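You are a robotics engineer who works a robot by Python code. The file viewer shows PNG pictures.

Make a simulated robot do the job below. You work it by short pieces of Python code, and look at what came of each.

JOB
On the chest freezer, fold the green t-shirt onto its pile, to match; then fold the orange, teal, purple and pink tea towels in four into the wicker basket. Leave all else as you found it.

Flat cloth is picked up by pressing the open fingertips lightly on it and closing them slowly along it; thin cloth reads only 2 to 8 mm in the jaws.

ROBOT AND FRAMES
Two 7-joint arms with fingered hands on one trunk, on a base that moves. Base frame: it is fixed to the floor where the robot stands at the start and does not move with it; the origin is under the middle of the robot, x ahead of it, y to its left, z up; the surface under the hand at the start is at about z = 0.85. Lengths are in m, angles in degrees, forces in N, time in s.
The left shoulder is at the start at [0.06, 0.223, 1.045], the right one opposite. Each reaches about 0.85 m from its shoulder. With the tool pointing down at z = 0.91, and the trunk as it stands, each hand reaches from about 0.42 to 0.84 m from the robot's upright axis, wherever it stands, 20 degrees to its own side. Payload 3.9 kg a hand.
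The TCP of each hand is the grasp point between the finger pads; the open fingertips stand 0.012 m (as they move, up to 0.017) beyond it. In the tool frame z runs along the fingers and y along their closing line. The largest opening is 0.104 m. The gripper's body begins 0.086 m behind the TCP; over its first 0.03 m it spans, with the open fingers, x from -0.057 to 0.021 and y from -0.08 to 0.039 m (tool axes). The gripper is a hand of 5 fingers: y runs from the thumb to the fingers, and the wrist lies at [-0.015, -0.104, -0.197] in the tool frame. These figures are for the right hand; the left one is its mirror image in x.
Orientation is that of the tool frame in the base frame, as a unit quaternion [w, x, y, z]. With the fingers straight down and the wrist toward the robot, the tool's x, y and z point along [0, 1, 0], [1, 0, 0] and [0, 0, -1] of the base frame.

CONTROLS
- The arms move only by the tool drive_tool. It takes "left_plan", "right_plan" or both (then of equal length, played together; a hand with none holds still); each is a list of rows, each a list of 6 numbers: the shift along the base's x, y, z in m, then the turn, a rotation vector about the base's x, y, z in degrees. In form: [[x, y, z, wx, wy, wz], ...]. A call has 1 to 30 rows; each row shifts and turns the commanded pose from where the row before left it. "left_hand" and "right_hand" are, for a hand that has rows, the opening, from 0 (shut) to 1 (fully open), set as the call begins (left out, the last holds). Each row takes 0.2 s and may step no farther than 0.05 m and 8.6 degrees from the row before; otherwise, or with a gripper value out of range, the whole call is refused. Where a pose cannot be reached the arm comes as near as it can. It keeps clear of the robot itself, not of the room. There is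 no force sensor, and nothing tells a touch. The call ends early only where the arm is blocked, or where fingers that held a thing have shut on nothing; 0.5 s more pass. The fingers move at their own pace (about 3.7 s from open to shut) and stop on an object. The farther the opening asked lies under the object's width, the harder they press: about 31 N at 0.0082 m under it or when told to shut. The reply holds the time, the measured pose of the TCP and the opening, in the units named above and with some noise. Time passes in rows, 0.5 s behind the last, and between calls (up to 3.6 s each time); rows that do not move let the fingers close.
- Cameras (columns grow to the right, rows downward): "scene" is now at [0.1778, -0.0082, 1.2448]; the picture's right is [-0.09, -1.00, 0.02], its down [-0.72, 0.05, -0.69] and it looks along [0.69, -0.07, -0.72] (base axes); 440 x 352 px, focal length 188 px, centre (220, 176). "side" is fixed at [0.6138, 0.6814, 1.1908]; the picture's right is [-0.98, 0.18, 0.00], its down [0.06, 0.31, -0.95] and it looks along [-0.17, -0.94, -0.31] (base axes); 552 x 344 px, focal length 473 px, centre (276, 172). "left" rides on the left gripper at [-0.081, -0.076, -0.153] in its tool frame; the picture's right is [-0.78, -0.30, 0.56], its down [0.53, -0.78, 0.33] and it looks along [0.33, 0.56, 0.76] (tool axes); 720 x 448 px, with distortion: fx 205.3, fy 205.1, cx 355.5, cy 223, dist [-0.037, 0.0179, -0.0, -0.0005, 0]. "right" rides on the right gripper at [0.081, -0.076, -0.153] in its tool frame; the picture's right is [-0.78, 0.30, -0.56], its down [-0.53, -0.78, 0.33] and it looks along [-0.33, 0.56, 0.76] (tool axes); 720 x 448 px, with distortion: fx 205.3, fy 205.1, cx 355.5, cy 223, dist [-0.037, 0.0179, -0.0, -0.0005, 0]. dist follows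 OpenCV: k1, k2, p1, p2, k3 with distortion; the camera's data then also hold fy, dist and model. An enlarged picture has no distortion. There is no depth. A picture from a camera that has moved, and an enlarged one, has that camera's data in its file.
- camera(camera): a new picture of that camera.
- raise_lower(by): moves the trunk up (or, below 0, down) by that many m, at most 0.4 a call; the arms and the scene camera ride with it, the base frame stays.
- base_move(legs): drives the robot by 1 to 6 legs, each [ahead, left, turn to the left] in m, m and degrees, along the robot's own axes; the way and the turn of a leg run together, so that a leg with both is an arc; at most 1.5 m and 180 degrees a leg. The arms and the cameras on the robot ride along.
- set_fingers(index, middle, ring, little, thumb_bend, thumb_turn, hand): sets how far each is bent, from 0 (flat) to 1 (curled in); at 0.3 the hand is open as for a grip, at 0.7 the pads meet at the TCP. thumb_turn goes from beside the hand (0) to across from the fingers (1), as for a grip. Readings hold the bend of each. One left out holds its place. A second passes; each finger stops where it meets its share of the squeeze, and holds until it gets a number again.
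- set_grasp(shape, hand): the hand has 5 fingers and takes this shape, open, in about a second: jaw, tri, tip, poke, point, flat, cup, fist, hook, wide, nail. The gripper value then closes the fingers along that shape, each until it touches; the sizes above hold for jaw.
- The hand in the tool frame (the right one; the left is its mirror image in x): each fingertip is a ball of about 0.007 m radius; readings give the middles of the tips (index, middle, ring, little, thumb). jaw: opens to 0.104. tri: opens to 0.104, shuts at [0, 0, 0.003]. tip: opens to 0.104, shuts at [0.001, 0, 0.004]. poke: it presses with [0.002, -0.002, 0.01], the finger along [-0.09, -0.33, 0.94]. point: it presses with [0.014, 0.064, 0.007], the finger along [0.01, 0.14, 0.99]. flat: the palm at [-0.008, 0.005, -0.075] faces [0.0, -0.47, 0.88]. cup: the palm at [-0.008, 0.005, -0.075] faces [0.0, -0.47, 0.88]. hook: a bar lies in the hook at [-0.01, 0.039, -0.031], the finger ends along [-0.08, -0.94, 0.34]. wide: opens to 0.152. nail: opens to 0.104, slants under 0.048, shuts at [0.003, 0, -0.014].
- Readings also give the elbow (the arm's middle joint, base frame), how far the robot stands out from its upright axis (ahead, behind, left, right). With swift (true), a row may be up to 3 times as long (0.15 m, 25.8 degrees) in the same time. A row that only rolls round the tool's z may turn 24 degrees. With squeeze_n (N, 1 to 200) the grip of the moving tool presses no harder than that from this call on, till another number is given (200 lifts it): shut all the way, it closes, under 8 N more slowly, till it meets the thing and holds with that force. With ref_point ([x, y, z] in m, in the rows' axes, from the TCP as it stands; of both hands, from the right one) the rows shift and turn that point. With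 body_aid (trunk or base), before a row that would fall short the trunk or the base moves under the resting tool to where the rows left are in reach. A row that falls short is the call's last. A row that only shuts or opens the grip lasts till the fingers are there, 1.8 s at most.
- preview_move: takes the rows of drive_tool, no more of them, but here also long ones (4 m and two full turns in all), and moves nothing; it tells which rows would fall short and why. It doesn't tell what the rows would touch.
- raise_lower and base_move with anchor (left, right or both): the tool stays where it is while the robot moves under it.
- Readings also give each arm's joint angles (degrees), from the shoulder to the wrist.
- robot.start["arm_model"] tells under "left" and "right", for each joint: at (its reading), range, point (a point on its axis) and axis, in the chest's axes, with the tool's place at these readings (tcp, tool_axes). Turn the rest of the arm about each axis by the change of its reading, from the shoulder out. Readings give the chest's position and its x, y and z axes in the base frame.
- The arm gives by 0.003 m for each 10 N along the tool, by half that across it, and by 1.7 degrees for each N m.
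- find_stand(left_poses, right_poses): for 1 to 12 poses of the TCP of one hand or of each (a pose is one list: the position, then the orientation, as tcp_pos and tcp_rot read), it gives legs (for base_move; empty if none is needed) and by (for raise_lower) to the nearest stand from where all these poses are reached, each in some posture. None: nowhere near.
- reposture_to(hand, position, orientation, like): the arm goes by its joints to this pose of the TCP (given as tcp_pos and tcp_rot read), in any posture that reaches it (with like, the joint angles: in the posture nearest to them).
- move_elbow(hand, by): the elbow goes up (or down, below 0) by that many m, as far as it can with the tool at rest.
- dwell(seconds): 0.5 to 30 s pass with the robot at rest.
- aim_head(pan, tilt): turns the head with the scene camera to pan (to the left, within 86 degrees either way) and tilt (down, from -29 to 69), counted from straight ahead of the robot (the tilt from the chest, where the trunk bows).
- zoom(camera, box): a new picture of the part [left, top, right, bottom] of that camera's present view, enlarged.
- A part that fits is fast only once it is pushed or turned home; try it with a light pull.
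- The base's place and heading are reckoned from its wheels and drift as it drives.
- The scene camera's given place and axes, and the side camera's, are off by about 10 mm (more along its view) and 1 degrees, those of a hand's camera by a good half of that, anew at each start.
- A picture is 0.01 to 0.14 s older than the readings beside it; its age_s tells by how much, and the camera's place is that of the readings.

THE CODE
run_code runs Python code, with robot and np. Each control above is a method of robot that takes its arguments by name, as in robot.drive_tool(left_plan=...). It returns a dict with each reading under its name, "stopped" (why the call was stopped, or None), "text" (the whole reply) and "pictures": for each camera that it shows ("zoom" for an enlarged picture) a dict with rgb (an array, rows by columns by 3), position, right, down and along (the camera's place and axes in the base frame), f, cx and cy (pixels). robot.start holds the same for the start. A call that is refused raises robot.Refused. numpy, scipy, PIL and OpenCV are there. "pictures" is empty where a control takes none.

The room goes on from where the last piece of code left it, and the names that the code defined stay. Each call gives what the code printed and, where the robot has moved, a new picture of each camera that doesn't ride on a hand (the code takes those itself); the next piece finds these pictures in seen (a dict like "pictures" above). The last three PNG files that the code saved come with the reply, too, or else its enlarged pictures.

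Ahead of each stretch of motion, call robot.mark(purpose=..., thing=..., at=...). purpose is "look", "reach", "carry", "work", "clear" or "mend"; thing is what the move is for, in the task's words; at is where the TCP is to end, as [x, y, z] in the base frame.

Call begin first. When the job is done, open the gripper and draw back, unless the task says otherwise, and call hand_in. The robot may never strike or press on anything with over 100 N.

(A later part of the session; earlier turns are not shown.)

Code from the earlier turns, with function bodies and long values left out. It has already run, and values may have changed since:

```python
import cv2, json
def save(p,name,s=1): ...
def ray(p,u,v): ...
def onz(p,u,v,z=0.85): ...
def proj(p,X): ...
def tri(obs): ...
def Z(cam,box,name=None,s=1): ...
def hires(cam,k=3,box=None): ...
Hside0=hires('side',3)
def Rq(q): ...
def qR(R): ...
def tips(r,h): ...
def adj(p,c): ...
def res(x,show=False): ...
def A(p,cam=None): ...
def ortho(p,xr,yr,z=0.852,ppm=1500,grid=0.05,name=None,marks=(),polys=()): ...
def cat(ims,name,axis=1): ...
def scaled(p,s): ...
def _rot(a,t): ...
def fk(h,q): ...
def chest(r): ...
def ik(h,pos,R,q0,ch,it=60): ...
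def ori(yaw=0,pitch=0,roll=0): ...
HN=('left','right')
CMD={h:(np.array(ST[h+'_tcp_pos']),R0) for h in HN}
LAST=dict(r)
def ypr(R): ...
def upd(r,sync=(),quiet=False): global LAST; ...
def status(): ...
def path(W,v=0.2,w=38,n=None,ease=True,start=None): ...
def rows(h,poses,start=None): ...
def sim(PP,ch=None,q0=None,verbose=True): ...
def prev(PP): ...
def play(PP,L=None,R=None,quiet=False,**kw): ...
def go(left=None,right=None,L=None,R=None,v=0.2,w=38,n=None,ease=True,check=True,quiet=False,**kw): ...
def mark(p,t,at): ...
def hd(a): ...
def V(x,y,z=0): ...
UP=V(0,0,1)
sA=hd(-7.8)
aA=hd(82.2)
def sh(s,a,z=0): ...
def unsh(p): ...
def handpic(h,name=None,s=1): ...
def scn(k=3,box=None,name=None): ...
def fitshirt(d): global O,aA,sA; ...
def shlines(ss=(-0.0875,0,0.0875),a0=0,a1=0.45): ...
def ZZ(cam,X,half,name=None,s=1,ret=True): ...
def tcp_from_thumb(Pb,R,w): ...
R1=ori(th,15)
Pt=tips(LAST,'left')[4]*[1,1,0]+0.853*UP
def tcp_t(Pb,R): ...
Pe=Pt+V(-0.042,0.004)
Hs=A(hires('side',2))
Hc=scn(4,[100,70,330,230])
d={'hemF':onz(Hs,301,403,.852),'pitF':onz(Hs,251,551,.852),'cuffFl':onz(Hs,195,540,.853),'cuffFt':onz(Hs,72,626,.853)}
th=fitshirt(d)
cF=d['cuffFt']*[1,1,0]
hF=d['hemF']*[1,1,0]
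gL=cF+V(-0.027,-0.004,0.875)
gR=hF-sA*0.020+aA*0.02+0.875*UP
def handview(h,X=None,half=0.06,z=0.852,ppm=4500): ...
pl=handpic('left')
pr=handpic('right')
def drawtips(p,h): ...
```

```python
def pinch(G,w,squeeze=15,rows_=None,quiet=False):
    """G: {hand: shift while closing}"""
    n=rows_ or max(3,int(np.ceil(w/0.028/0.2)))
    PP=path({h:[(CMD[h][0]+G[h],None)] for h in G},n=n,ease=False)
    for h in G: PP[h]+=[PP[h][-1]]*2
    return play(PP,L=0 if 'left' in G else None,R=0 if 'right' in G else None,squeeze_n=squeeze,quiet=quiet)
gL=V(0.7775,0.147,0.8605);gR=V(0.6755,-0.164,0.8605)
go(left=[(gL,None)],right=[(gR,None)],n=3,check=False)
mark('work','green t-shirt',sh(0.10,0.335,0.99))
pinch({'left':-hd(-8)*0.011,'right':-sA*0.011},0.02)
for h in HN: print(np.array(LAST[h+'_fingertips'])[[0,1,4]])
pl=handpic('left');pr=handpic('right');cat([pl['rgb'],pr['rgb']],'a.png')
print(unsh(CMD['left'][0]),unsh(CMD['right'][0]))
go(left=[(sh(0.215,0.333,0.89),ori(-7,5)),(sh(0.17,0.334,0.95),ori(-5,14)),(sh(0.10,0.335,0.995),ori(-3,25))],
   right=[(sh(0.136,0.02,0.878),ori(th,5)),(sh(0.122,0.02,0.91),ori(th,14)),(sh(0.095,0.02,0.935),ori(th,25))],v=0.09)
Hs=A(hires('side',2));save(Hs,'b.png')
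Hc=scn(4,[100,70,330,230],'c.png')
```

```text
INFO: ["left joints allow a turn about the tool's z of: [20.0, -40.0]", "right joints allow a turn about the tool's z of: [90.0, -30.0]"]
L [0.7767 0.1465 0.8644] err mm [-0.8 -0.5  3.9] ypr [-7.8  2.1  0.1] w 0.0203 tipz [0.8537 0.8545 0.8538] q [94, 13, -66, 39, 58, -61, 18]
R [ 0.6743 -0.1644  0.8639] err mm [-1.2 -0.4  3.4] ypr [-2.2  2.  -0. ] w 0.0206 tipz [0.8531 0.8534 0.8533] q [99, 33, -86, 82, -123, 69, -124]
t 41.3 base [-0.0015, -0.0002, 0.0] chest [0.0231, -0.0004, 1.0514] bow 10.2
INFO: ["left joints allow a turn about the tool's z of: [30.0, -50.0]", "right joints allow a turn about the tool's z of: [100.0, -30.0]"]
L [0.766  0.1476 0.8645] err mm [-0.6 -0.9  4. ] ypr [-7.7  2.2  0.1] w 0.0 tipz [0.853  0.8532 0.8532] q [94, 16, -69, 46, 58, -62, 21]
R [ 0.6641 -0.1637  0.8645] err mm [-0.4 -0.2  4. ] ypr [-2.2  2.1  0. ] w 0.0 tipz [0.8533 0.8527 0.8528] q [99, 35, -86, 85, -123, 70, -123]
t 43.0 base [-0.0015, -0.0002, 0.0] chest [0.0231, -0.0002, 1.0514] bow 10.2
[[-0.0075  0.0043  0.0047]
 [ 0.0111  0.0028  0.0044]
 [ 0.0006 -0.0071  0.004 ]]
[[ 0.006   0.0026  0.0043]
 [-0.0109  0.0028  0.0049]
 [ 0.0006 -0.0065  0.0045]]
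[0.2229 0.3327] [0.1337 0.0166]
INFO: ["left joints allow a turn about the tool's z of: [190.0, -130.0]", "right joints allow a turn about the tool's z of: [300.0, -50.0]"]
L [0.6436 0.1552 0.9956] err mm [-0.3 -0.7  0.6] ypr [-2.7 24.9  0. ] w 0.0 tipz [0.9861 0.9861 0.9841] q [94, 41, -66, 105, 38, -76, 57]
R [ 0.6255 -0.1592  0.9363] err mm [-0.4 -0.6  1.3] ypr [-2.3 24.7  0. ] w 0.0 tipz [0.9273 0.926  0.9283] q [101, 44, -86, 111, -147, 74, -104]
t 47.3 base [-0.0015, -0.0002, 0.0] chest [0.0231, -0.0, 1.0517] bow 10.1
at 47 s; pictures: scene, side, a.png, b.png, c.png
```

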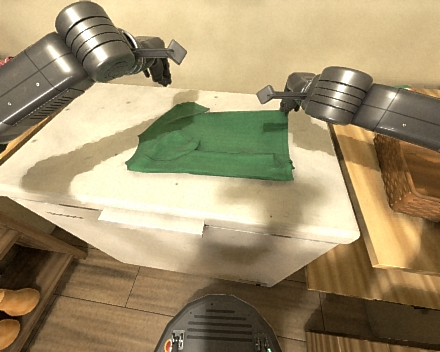

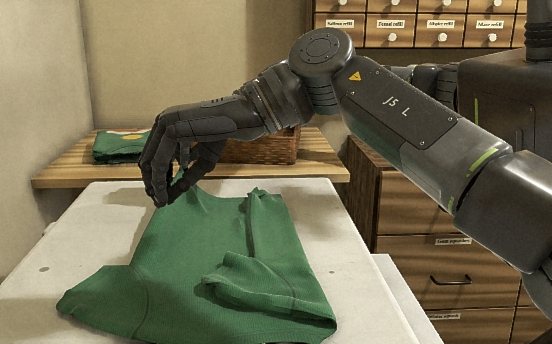

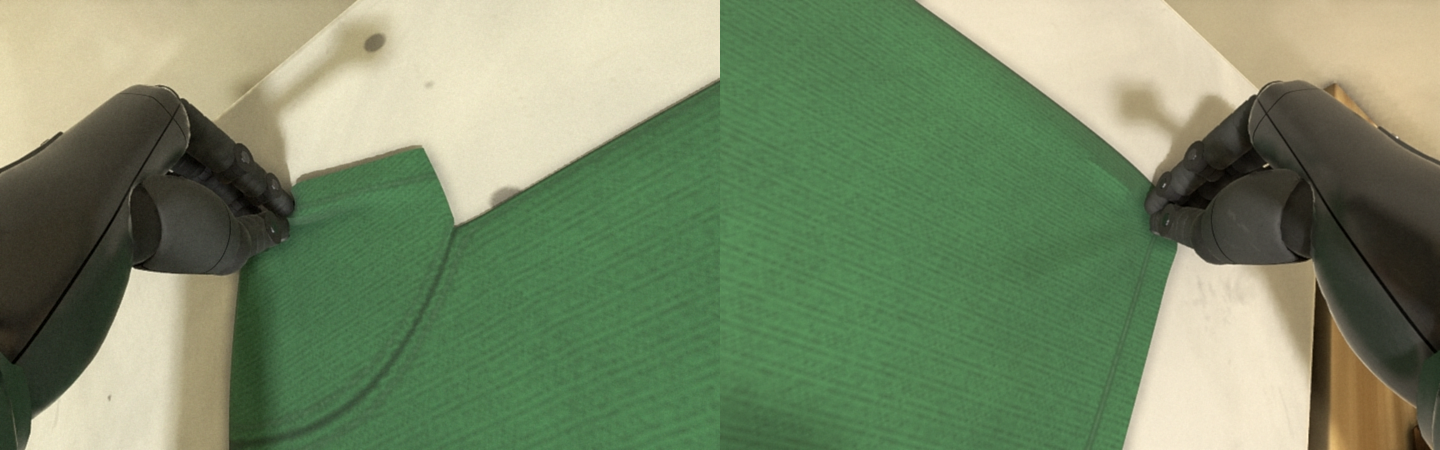

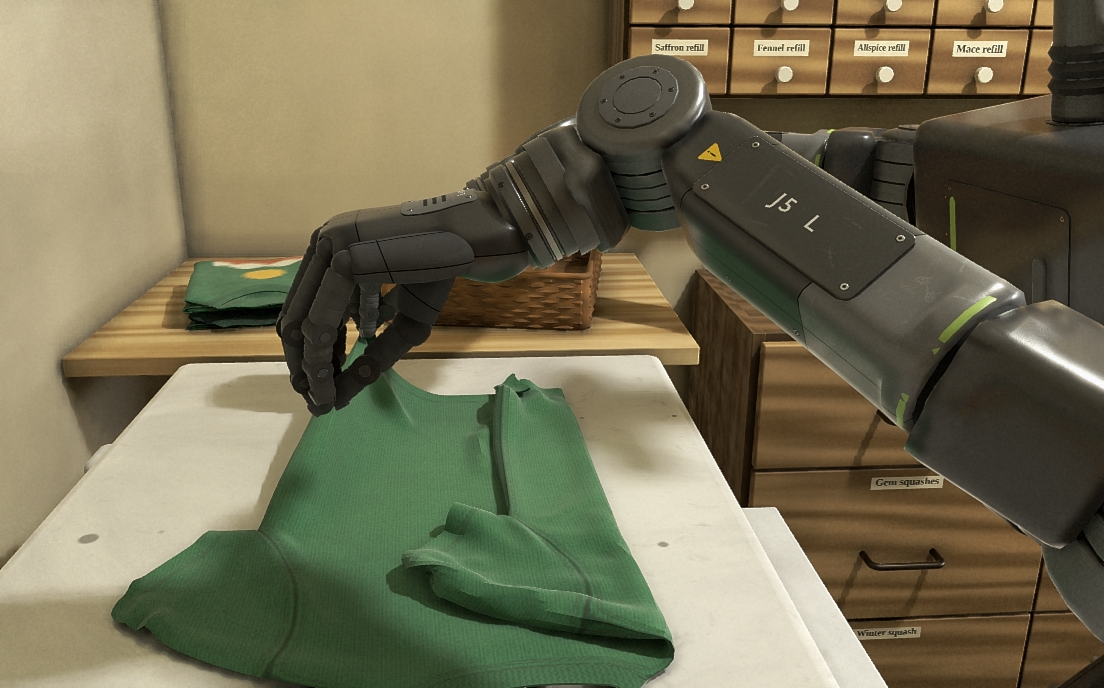

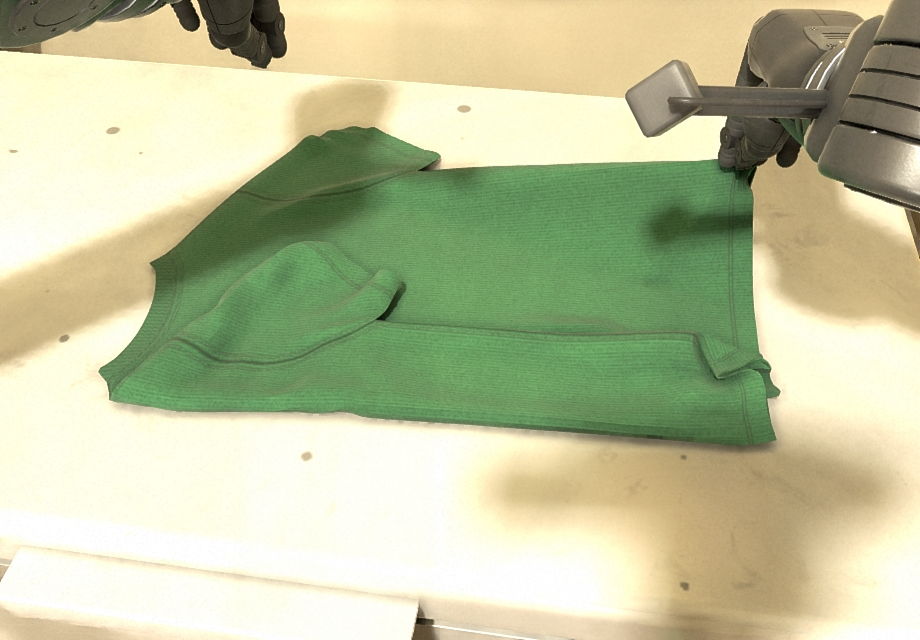

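```python
X=V(0.75,0.14,0.86)
p1=ZZ('left',X,0.07,'a.png',1.4);p2=ZZ('side',X,0.04,'b.png',1.6)
cat([ortho(p1,(0.66,0.84),(0.03,0.25),0.857,3000,0.02),ortho(Hc,(0.66,0.84),(0.03,0.25),0.857,3000,0.02)],'c.png')
print(np.array(LAST['left_fingertips'])[[0,1,4]],np.array(LAST['right_fingertips'])[[0,1,4]])
```

```text
[[-0.0076  0.0022  0.0038]
 [ 0.0109  0.003   0.0041]
 [ 0.0021 -0.0055  0.0024]] [[ 0.0092 -0.0003  0.0021]
 [-0.0103  0.0044  0.0057]
 [-0.001   0.0008  0.0015]]
at 47 s; pictures: a.png, b.png, c.png
```

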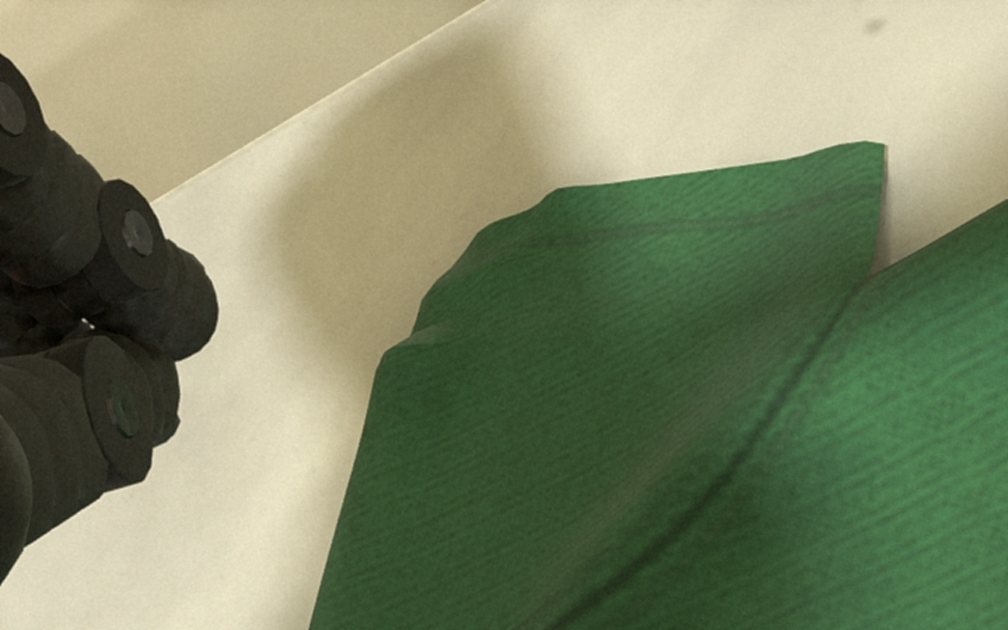

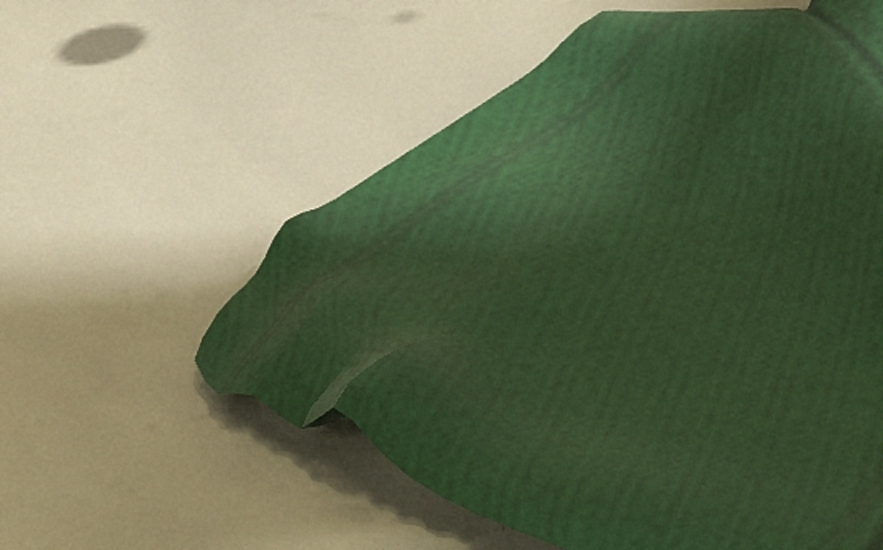

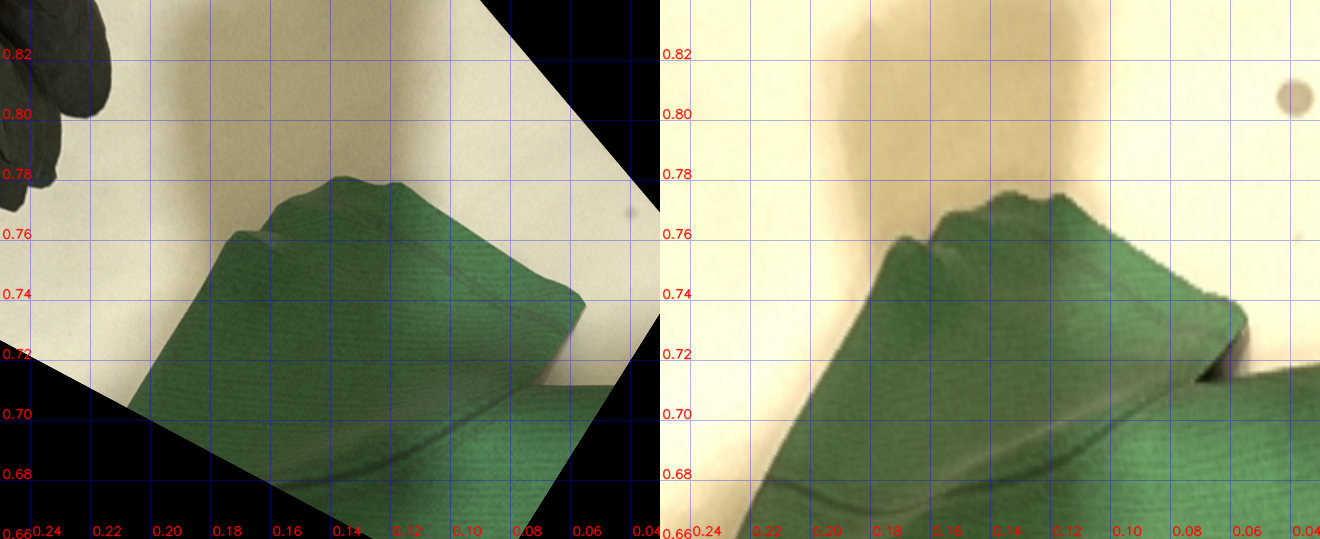

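```python
gL=V(0.762,0.143,0.8605)
mark('mend','green t-shirt',gL)
go(left=[(gL+V(-0.025,0.003,0.06),ori(-6,8)),(gL+0.025*UP,ori(-6,2)),(gL,ori(-6,2))],L=0.34,v=0.15,quiet=True)
pinch({'left':-hd(-6)*0.018},0.035,squeeze=25)
print(np.array(LAST['left_fingertips'])[[0,1,4]])
pl=handpic('left')
print(unsh(CMD['left'][0]))
mark('work','green t-shirt',sh(0.10,0.335,0.985))
go(left=[(sh(0.195,0.331,0.885),ori(-6,4)),(sh(0.16,0.333,0.94),ori(-5,10)),(sh(0.10,0.335,0.985),ori(-3,20))],v=0.08)
print(np.array(LAST['left_fingertips'])[[0,1,4]])
cat([pl['rgb'],handpic('left')['rgb']],'a.png')
Hs=A(hires('side',2));save(Hs,'b.png')
Hc=scn(4,[100,70,330,230],'c.png')
```

```text
INFO: ["left joints allow a turn about the tool's z of: [30.0, -50.0]"]
INFO: ["left joints allow a turn about the tool's z of: [50.0, -60.0]"]
L [0.7438 0.1435 0.8622] err mm [-0.3 -1.4  1.7] ypr [-6.2  2.2  0. ] w 0.0058 tipz [0.8514 0.8534 0.8554] q [92, 20, -70, 56, 56, -65, 30]
R [ 0.6248 -0.1595  0.9361] err mm [-1.1 -0.9  1.1] ypr [-2.3 24.7  0. ] w 0.0 tipz [0.9271 0.9258 0.9281] q [101, 44, -86, 111, -147, 74, -104]
t 51.9 base [-0.0015, -0.0002, 0.0] chest [0.023, -0.0006, 1.0522] bow 10.1
[[-0.0045  0.0124  0.0043]
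 [ 0.0099  0.0075  0.0021]
 [-0.0012 -0.0021 -0.0003]]
[0.2006 0.3281]
INFO: ["left joints allow a turn about the tool's z of: [150.0, -150.0]"]
L [0.6428 0.1555 0.9856] err mm [-1.1 -0.4  0.6] ypr [-3.  19.7  0. ] w 0.0014 tipz [0.9788 0.9773 0.9788] q [95, 40, -66, 102, 44, -78, 55]
R [ 0.6251 -0.159   0.9361] err mm [-0.8 -0.4  1.1] ypr [-2.3 24.7  0. ] w 0.0 tipz [0.9271 0.9258 0.9281] q [101, 44, -86, 111, -147, 74, -104]
t 55.1 base [-0.0015, -0.0002, 0.0] chest [0.0231, -0.0, 1.0518] bow 10.1
[[-0.0006  0.0134  0.0046]
 [ 0.0113  0.0047  0.0031]
 [-0.0028  0.     -0.0002]]
at 55 s; pictures: scene, side, a.png, b.png, c.png
```

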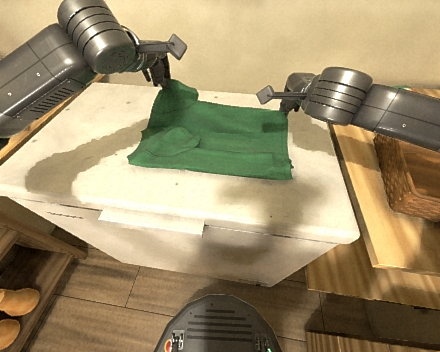

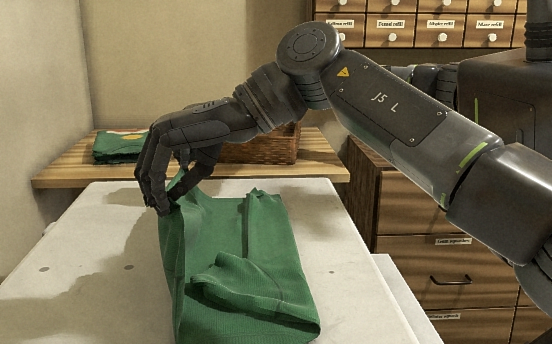

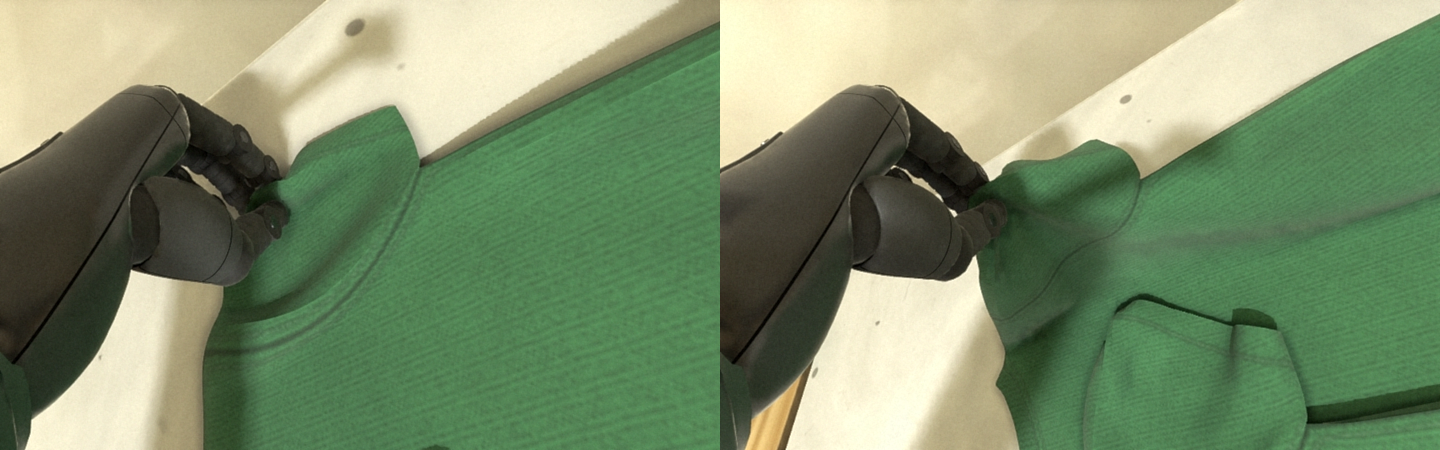

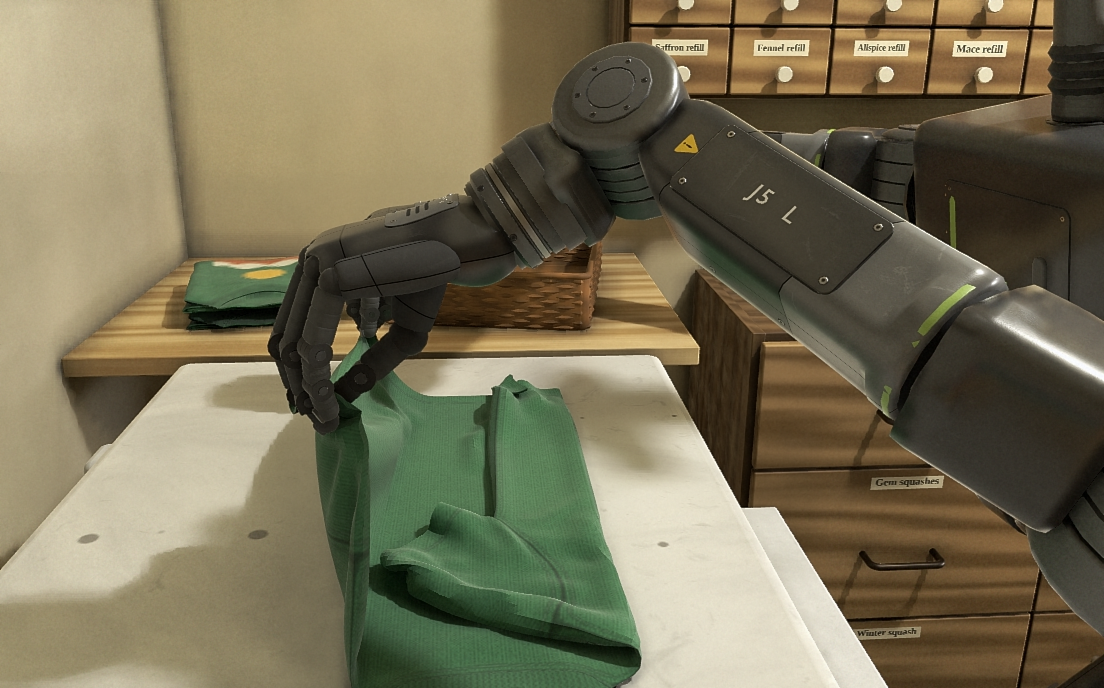

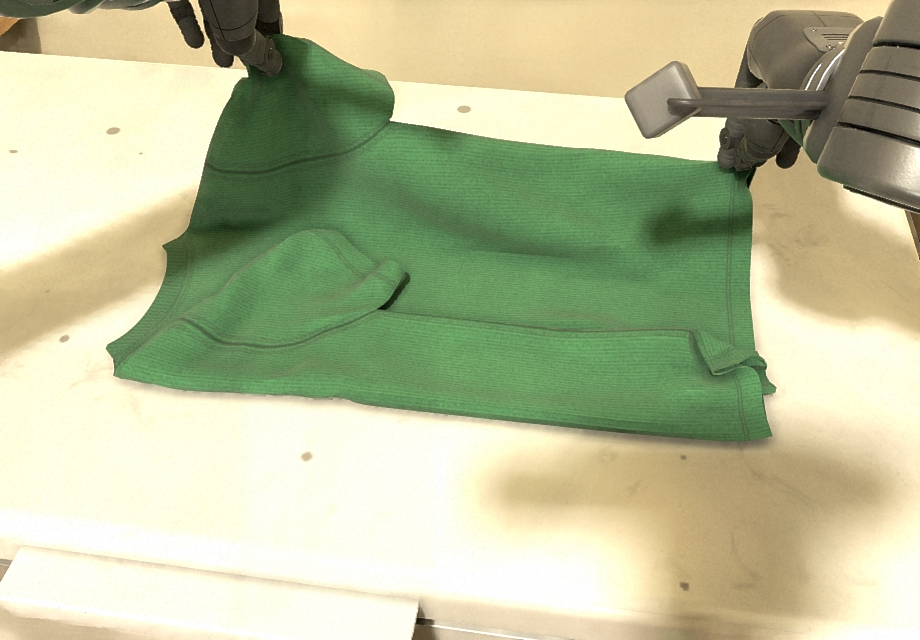

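```python
e1=onz(Hc,140,381,.855);e2=onz(Hc,745,440,.855);n1=onz(Hc,107,346,.853);n2=onz(Hc,163,246,.855)
print(e1,e2,n1,n2, onz(Hs,640,655,.855),onz(Hs,562,392,.855))
aA=(e1-e2)/np.linalg.norm(e1-e2);sA=np.cross(aA,UP);th=np.degrees(np.arctan2(sA[1],sA[0]))
O=(e2+0.081*sA+0.003*sA)*[1,1,0]-aA*((e2-(n1+n2)/2)@aA+0.445)
print(th,O,unsh(n1),unsh(n2),unsh(CMD['left'][0]),unsh(CMD['right'][0]))
eL=sh(-0.022,0.328,0.888);eR=sh(0.046,0.018,0.876)
mark('work','green t-shirt',eL)
go(left=[(sh(0.03,0.33,0.955),ori(th,27)),(eL,ori(th,30))],right=[(sh(0.062,0.018,0.915),ori(th,30)),(eR,ori(th,32))],v=0.08)
Hs=A(hires('side',2));save(Hs,'b.png')
Hc=scn(4,[100,70,330,230],'c.png')
cat([handpic('left')['rgb'],handpic('right')['rgb']],'a.png')
```

```text
[0.4806 0.2318 0.855 ] [ 0.4482 -0.1531  0.855 ] [0.5121 0.2651 0.853 ] [0.6134 0.256  0.855 ] [0.4833 0.2381 0.855 ] [ 0.4477 -0.1663  0.855 ]
-4.821460672679143 [ 0.5299 -0.1833  0.    ] [-0.0554  0.4453] [0.0463 0.4447] [0.0851 0.3476] [0.0936 0.0326]
INFO: ["left joints allow a turn about the tool's z of: [250.0, -40.0]", "right joints allow a turn about the tool's z of: [300.0, 0.0]"]
L [0.5346 0.1446 0.8887] err mm [-1.  -0.8  0.7] ypr [-4.7 29.9 -0. ] w 0.0014 tipz [0.8844 0.8814 0.8819] q [78, 51, -74, 132, 15, -79, 76]
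R [ 0.5762 -0.1689  0.8773] err mm [-1.1  0.3  1.3] ypr [-4.9 31.4  0.3] w 0.0 tipz [0.8684 0.8677 0.8694] q [113, 45, -117, 124, -164, 76, -74]
t 58.1 base [-0.0015, -0.0002, 0.0] chest [0.0217, 0.0001, 1.0526] bow 10.0
at 58 s; pictures: scene, side, b.png, c.png, a.png
```

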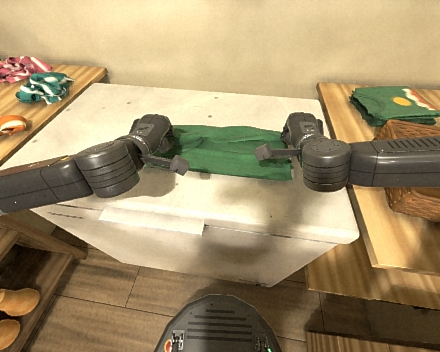

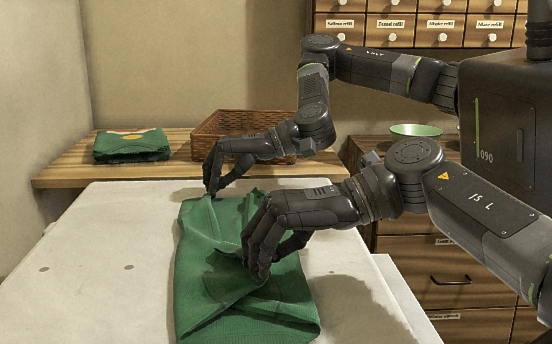

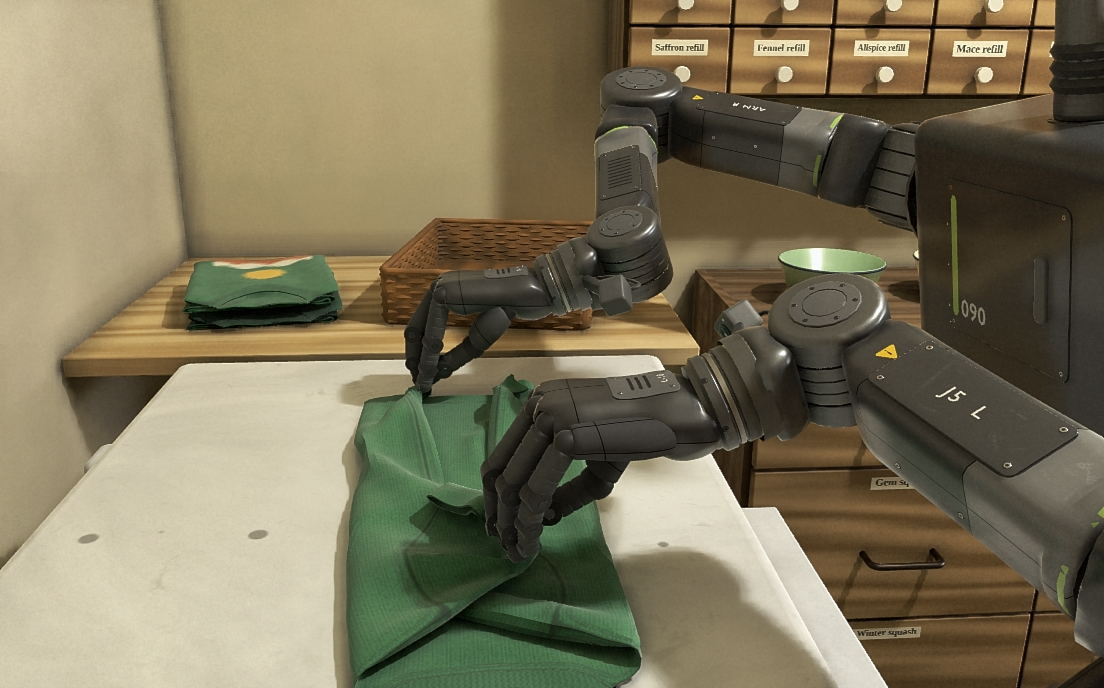

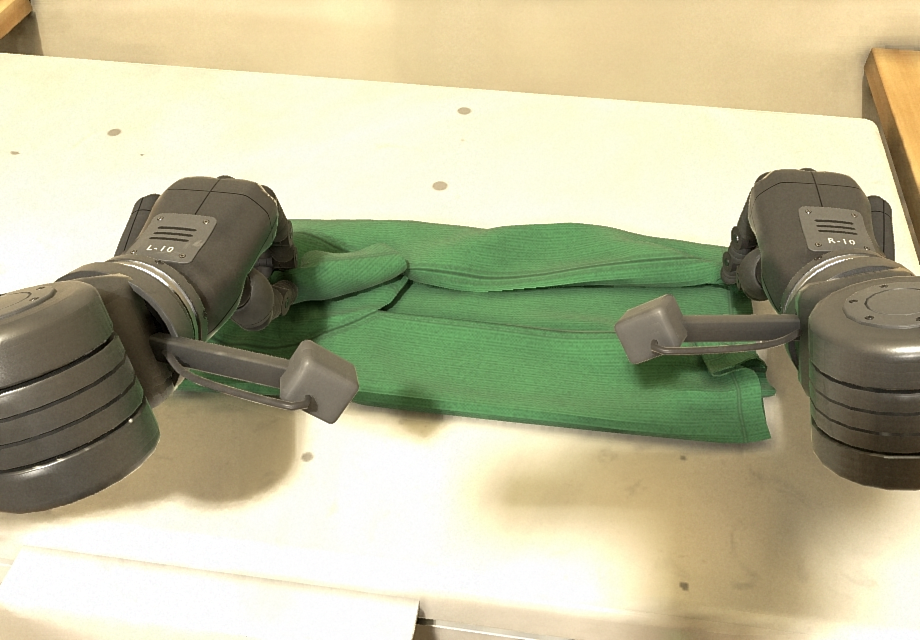

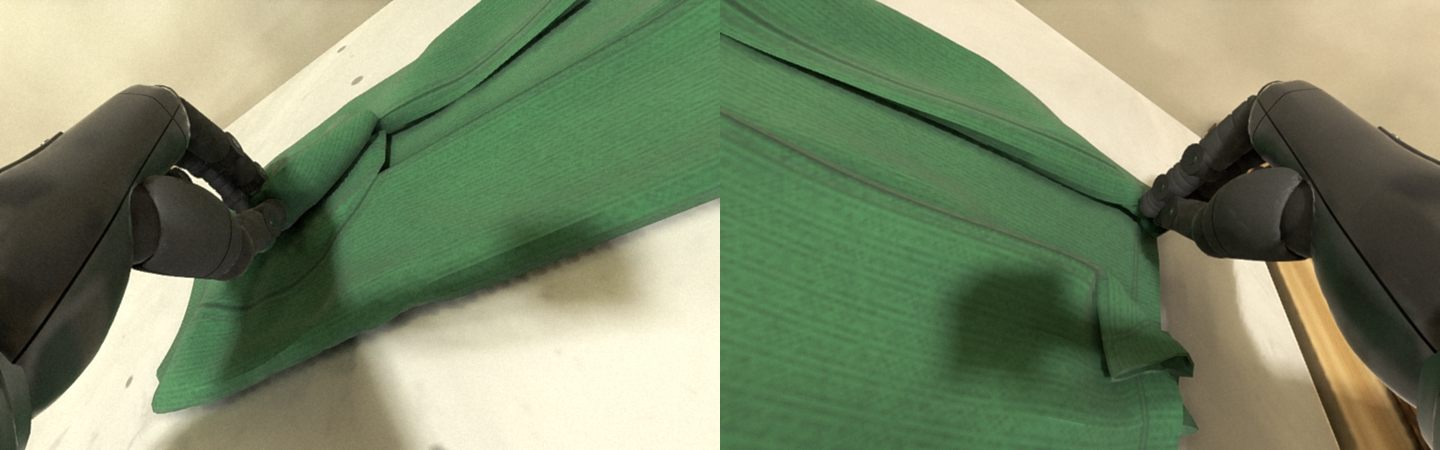

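```python
for uv in [(364,402),(354,440),(354,490),(347,570),(352,670)]: print('far',unsh(onz(Hs,*uv,0.858)))
for uv in [(562,392),(600,530),(640,655)]: print('near',unsh(onz(Hs,*uv,0.856)))
for uv in [(300,219),(410,221),(490,229),(580,223),(720,246)]: print('far sc',unsh(onz(Hc,*uv,0.86)))
p2=ZZ('side',sh(0.04,0.2,0.87),0.075,'b.png',2)
```

```text
far [0.1034 0.0289]
far [0.1044 0.1145]
far [0.0957 0.2064]
far [0.0895 0.3179]
far [0.0766 0.4189]
near [-0.0831  0.0125]
near [-0.0801  0.2777]
near [-0.0816  0.4173]
far sc [0.0854 0.3485]
far sc [0.0933 0.2633]
far sc [0.0912 0.2008]
far sc [0.1068 0.1329]
far sc [0.0924 0.0278]
at 58 s; pictures: b.png
```

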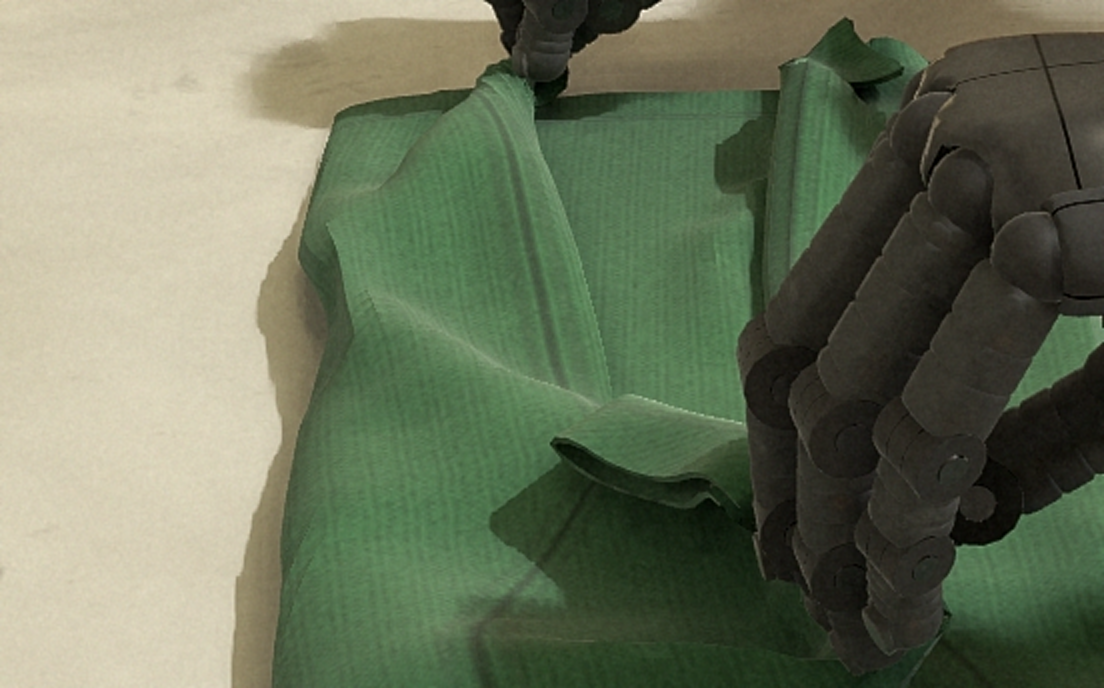

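```python
eR=sh(0.020,0.018,0.874)
mark('work','green t-shirt',eR)
go(right=[(eR,ori(th,28))],v=0.05,quiet=True)
pL=CMD['left'][0];pR=CMD['right'][0]
mark('clear','green t-shirt',sh(-0.05,0.40,0.96))
go(left=[(pL-sA*0.004+0.002*UP,ori(th,26)),(pL-sA*0.035+0.004*UP,ori(th,16)),(pL-sA*0.05+0.03*UP+aA*0.015,ori(th-8,8)),(sh(-0.04,0.43,0.96),ori(th-30,2))],
   right=[(pR-sA*0.004+0.002*UP,ori(th,24)),(pR-sA*0.032+0.004*UP,ori(th,14)),(pR-sA*0.045+0.03*UP,ori(th+8,8)),(sh(-0.02,-0.03,0.96),ori(th+30,2))],L=0.3,R=0.3,v=0.07,w=30)
Hs=A(hires('side',2));save(Hs,'b.png')
Hc=scn(4,[100,70,330,230],'c.png')
_=ortho(Hc,(0.38,0.70),(-0.27,0.33),0.858,1800,0.05,'a.png',polys=shlines((-0.081,0.092)))
```

```text
INFO: ["right joints allow a turn about the tool's z of: [290.0, -60.0]"]
INFO: ["left joints allow a turn about the tool's z of: [160.0, -180.0]", "right joints allow a turn about the tool's z of: [340.0, -10.0]"]
L [0.5262 0.2483 0.9607] err mm [ 0.  -0.3  0.7] ypr [-34.7   2.1   0.1] w 0.0313 tipz [0.9508 0.9499 0.9502] q [92, 62, -59, 107, 87, -75, 9]
R [ 0.5067 -0.2114  0.9612] err mm [-0.8  0.1  1.2] ypr [24.9  2.   0.2] w 0.0313 tipz [0.951  0.9517 0.9496] q [131, 61, -107, 115, -92, 60, -147]
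t 63.0 base [-0.0015, -0.0002, 0.0] chest [0.0223, 0.0002, 1.0515] bow 10.1
at 63 s; pictures: scene, side, b.png, c.png, a.png
```

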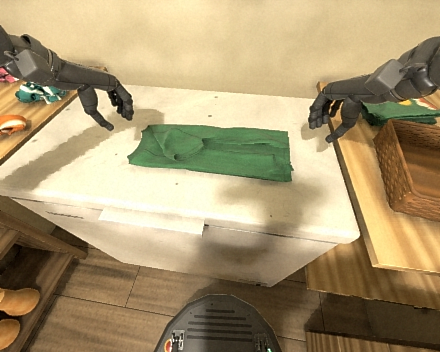

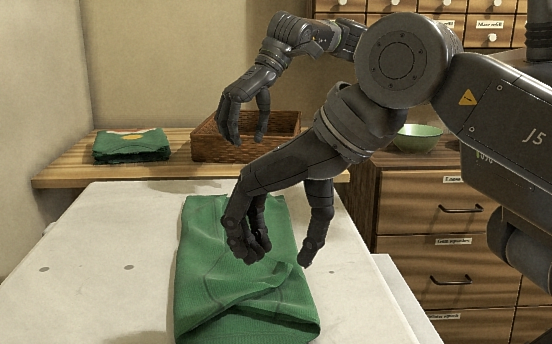

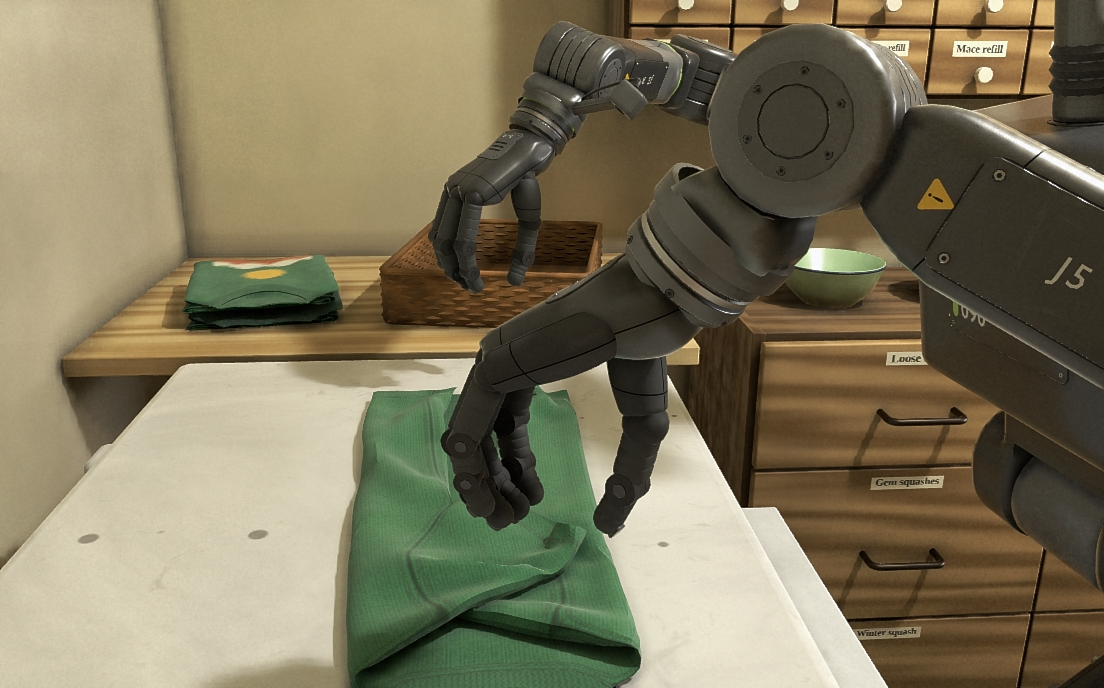

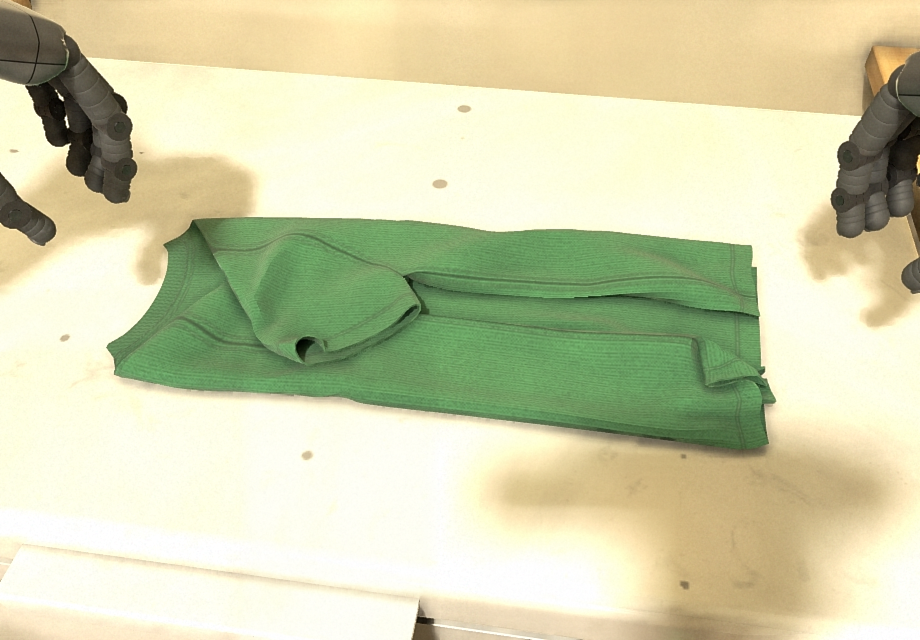

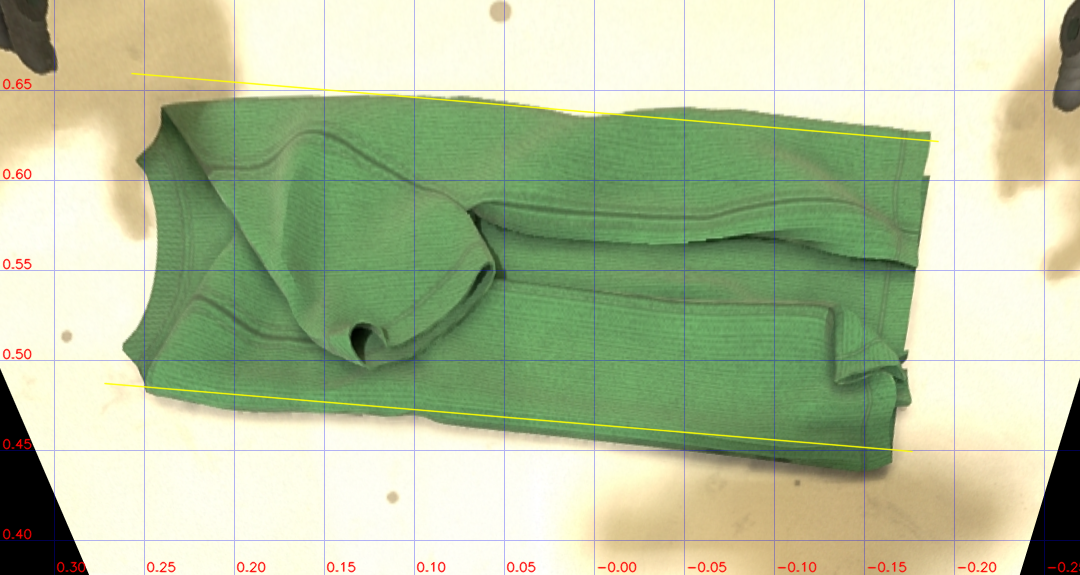

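```python
ch=chest(LAST)
qR=np.array(LAST['right_joint angles']);qf=qR.copy();qf[4]+=180;qf[5]*=-1;qf[6]+=180
print(qf,fk('right',qR)[0],fk('right',qf)[0])
qf0=np.array([95,58,-65,120,70,-70,20.])
for p,y,pt in [(V(0.47,-0.17,0.97),70,2),(V(0.47,-0.16,0.862),80,2),(V(0.48,0.04,1.07),80,-10),(V(0.50,0.24,0.89),85,-20),(V(0.50,0.24,0.89),85,0)]:
    q,e,a,P=ik('right',p,ori(y,pt),qf0,ch);print('R',q.round(),round(e,3),round(a,1),P[3],P[5])
for p,y,pt in [(V(0.60,-0.17,0.862),-95,2),(V(0.60,-0.17,0.862),-70,2),(V(0.61,0.04,1.07),-95,15),(V(0.62,0.24,0.89),-95,30)]:
    q,e,a,P=ik('left',p,ori(y,pt),LAST['left_joint angles'],ch);print('L',q.round(),round(e,3),round(a,1),P[3],P[5])
# furniture on the right
Hs1=A(Hside0)
for nm,uv,z in [('dresser front-left top',(757,337),0.85),('dresser back-left',(697,270),0.85),('dresser front',(915,337),0.85)]: print(nm,onz(Hs,*uv,z),onz(Hs,*uv,0.8))
print(np.array(LAST['stands out']))
```

```text
[ 131.1   61.1 -106.6  115.4   88.   -59.5   32.7] [ 0.491  -0.2121 -0.0029] [ 0.4909 -0.212  -0.0028]
R [ 97.  56. -64. 107. 107. -76. -17.] 0.0 0.0 [ 0.2581 -0.4849  1.0437] [ 0.4461 -0.2796  1.1635]
R [ 82.  55. -64. 107. 103. -70. -33.] 0.0 0.0 [ 0.2558 -0.4806  0.9892] [ 0.4655 -0.2721  1.0555]
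R [122.  14. -78.  76. 113. -84. -12.] 0.0 0.0 [ 0.358  -0.2818  1.1691] [ 0.483  -0.0301  1.2824]
R [108. -22. -90.  28. 105. -79. -27.] 0.087 8.2 [ 0.353  -0.0821  1.0877] [0.5622 0.135  1.1183]
R [102. -12. -85.  57. 101. -60. -19.] 0.0 0.0 [ 0.3763 -0.1379  1.0605] [0.5059 0.1347 1.0873]
L [100. -22. -79.   9. 115. -75. -68.] 0.004 0.4 [0.3564 0.0818 1.0497] [ 0.626  -0.0563  1.0554]
L [ 96.  -5. -79.  50.  91. -59. -19.] 0.0 0.0 [0.3838 0.1722 1.0276] [ 0.5762 -0.0603  1.0555]
L [110.  13. -62.  38. 119. -93. -59.] 0.0 0.0 [0.3772 0.279  1.108 ] [0.6383 0.1901 1.2335]
L [  91.   27.  -57.   21.  127. -104.  -94.] 0.0 0.0 [0.3563 0.359  1.0082] [0.6516 0.4271 1.0086]
dresser front-left top [ 0.1868 -0.3151  0.85  ] [ 0.123  -0.4609  0.8   ]
dresser back-left [ 0.15   -0.6357  0.85  ] [ 0.0807 -0.829   0.8   ]
dresser front [ 0.0029 -0.2862  0.85  ] [-0.0882 -0.4277  0.8   ]
[0.59 0.42 0.58 0.57]
at 63 s; pictures: none, as the robot has not moved
```

```python
cN=onz(Hc,767,446,.855)*[1,1,0];cF=onz(Hc,752,246,.856)*[1,1,0];print(cN,cF,onz(Hs,372,392,.856),onz(Hs,568,391,.856))
cF=cF+V(0.003,0)
w=0.033;hs=w/2+0.0075
gR=cN+sA*0.018+aA*0.003+hd(60)*hs
gL=cF-sA*0.022+aA*0.003-hd(-65)*hs
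print(gL,gR)
pre=gR+V(0.0,-0.02,0.97)
q,e,a,P=ik('right',pre,ori(55,2),qf0,ch);print(q,e)
mark('reach','green t-shirt',gR+0.862*UP)
r=robot.reposture_to(hand='right',position=pre.tolist(),orientation=[float(x) for x in qR_(ori(55,2))] if False else [float(x) for x in np.roll(ori(55,2).as_quat(),1)],like=q.tolist())
CMD['right']=(pre,ori(55,2));upd(r)
PP=path({'left':[(V(0.58,0.02,0.95),ori(-55,2)),(gL+V(0,0.02,0.915),ori(-65,2)),(gL+0.88*UP,ori(-65,2))],'right':[(gR+V(0,-0.01,0.94),ori(58,2)),(gR+0.905*UP,ori(60,2)),(gR+0.88*UP,ori(60,2))]})
sim(PP);prev(PP)
def quat(R): return [float(x) for x in np.roll(R.as_quat(),1)]
```

```text
[ 0.4434 -0.1654  0.    ] [ 0.628  -0.1883  0.    ] [ 0.628 -0.193  0.856] [ 0.442  -0.1655  0.856 ]
[ 0.5992 -0.1617  0.    ] [ 0.4736 -0.1431  0.    ]
[ 99.3699  57.0181 -66.4837 112.6546  97.4478 -72.306    2.1819] 2.0828435210903638e-16
L [0.526  0.248  0.9607] err mm [-0.2 -0.6  0.7] ypr [-34.7   2.1   0.1] w 0.0313 tipz [0.9508 0.9499 0.9502] q [93, 62, -60, 107, 87, -75, 10]
R [ 0.4735 -0.163   0.9703] err mm [-0.1  0.1  0.3] ypr [55.   2.   0.1] w 0.0313 tipz [0.9601 0.9608 0.9587] q [98, 57, -64, 113, 97, -74, 3]
t 68.3 base [-0.0015, -0.0002, 0.0] chest [0.0225, 0.0003, 1.051] bow 10.2
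left rows 13 worst 0.0 at 10 margin 20 (12, 2) end q [ 98.  -3. -79.  55.  87. -59.  -9.] elbow [0.39 0.19 1.03]
right rows 13 worst 0.0 at 6 margin 29 (12, 4) end q [ 88.  56. -70. 115.  90. -63.  -3.] elbow [ 0.25 -0.49  1.01]
PREVIEW every row is in reach
at 68 s; pictures: scene, side
```

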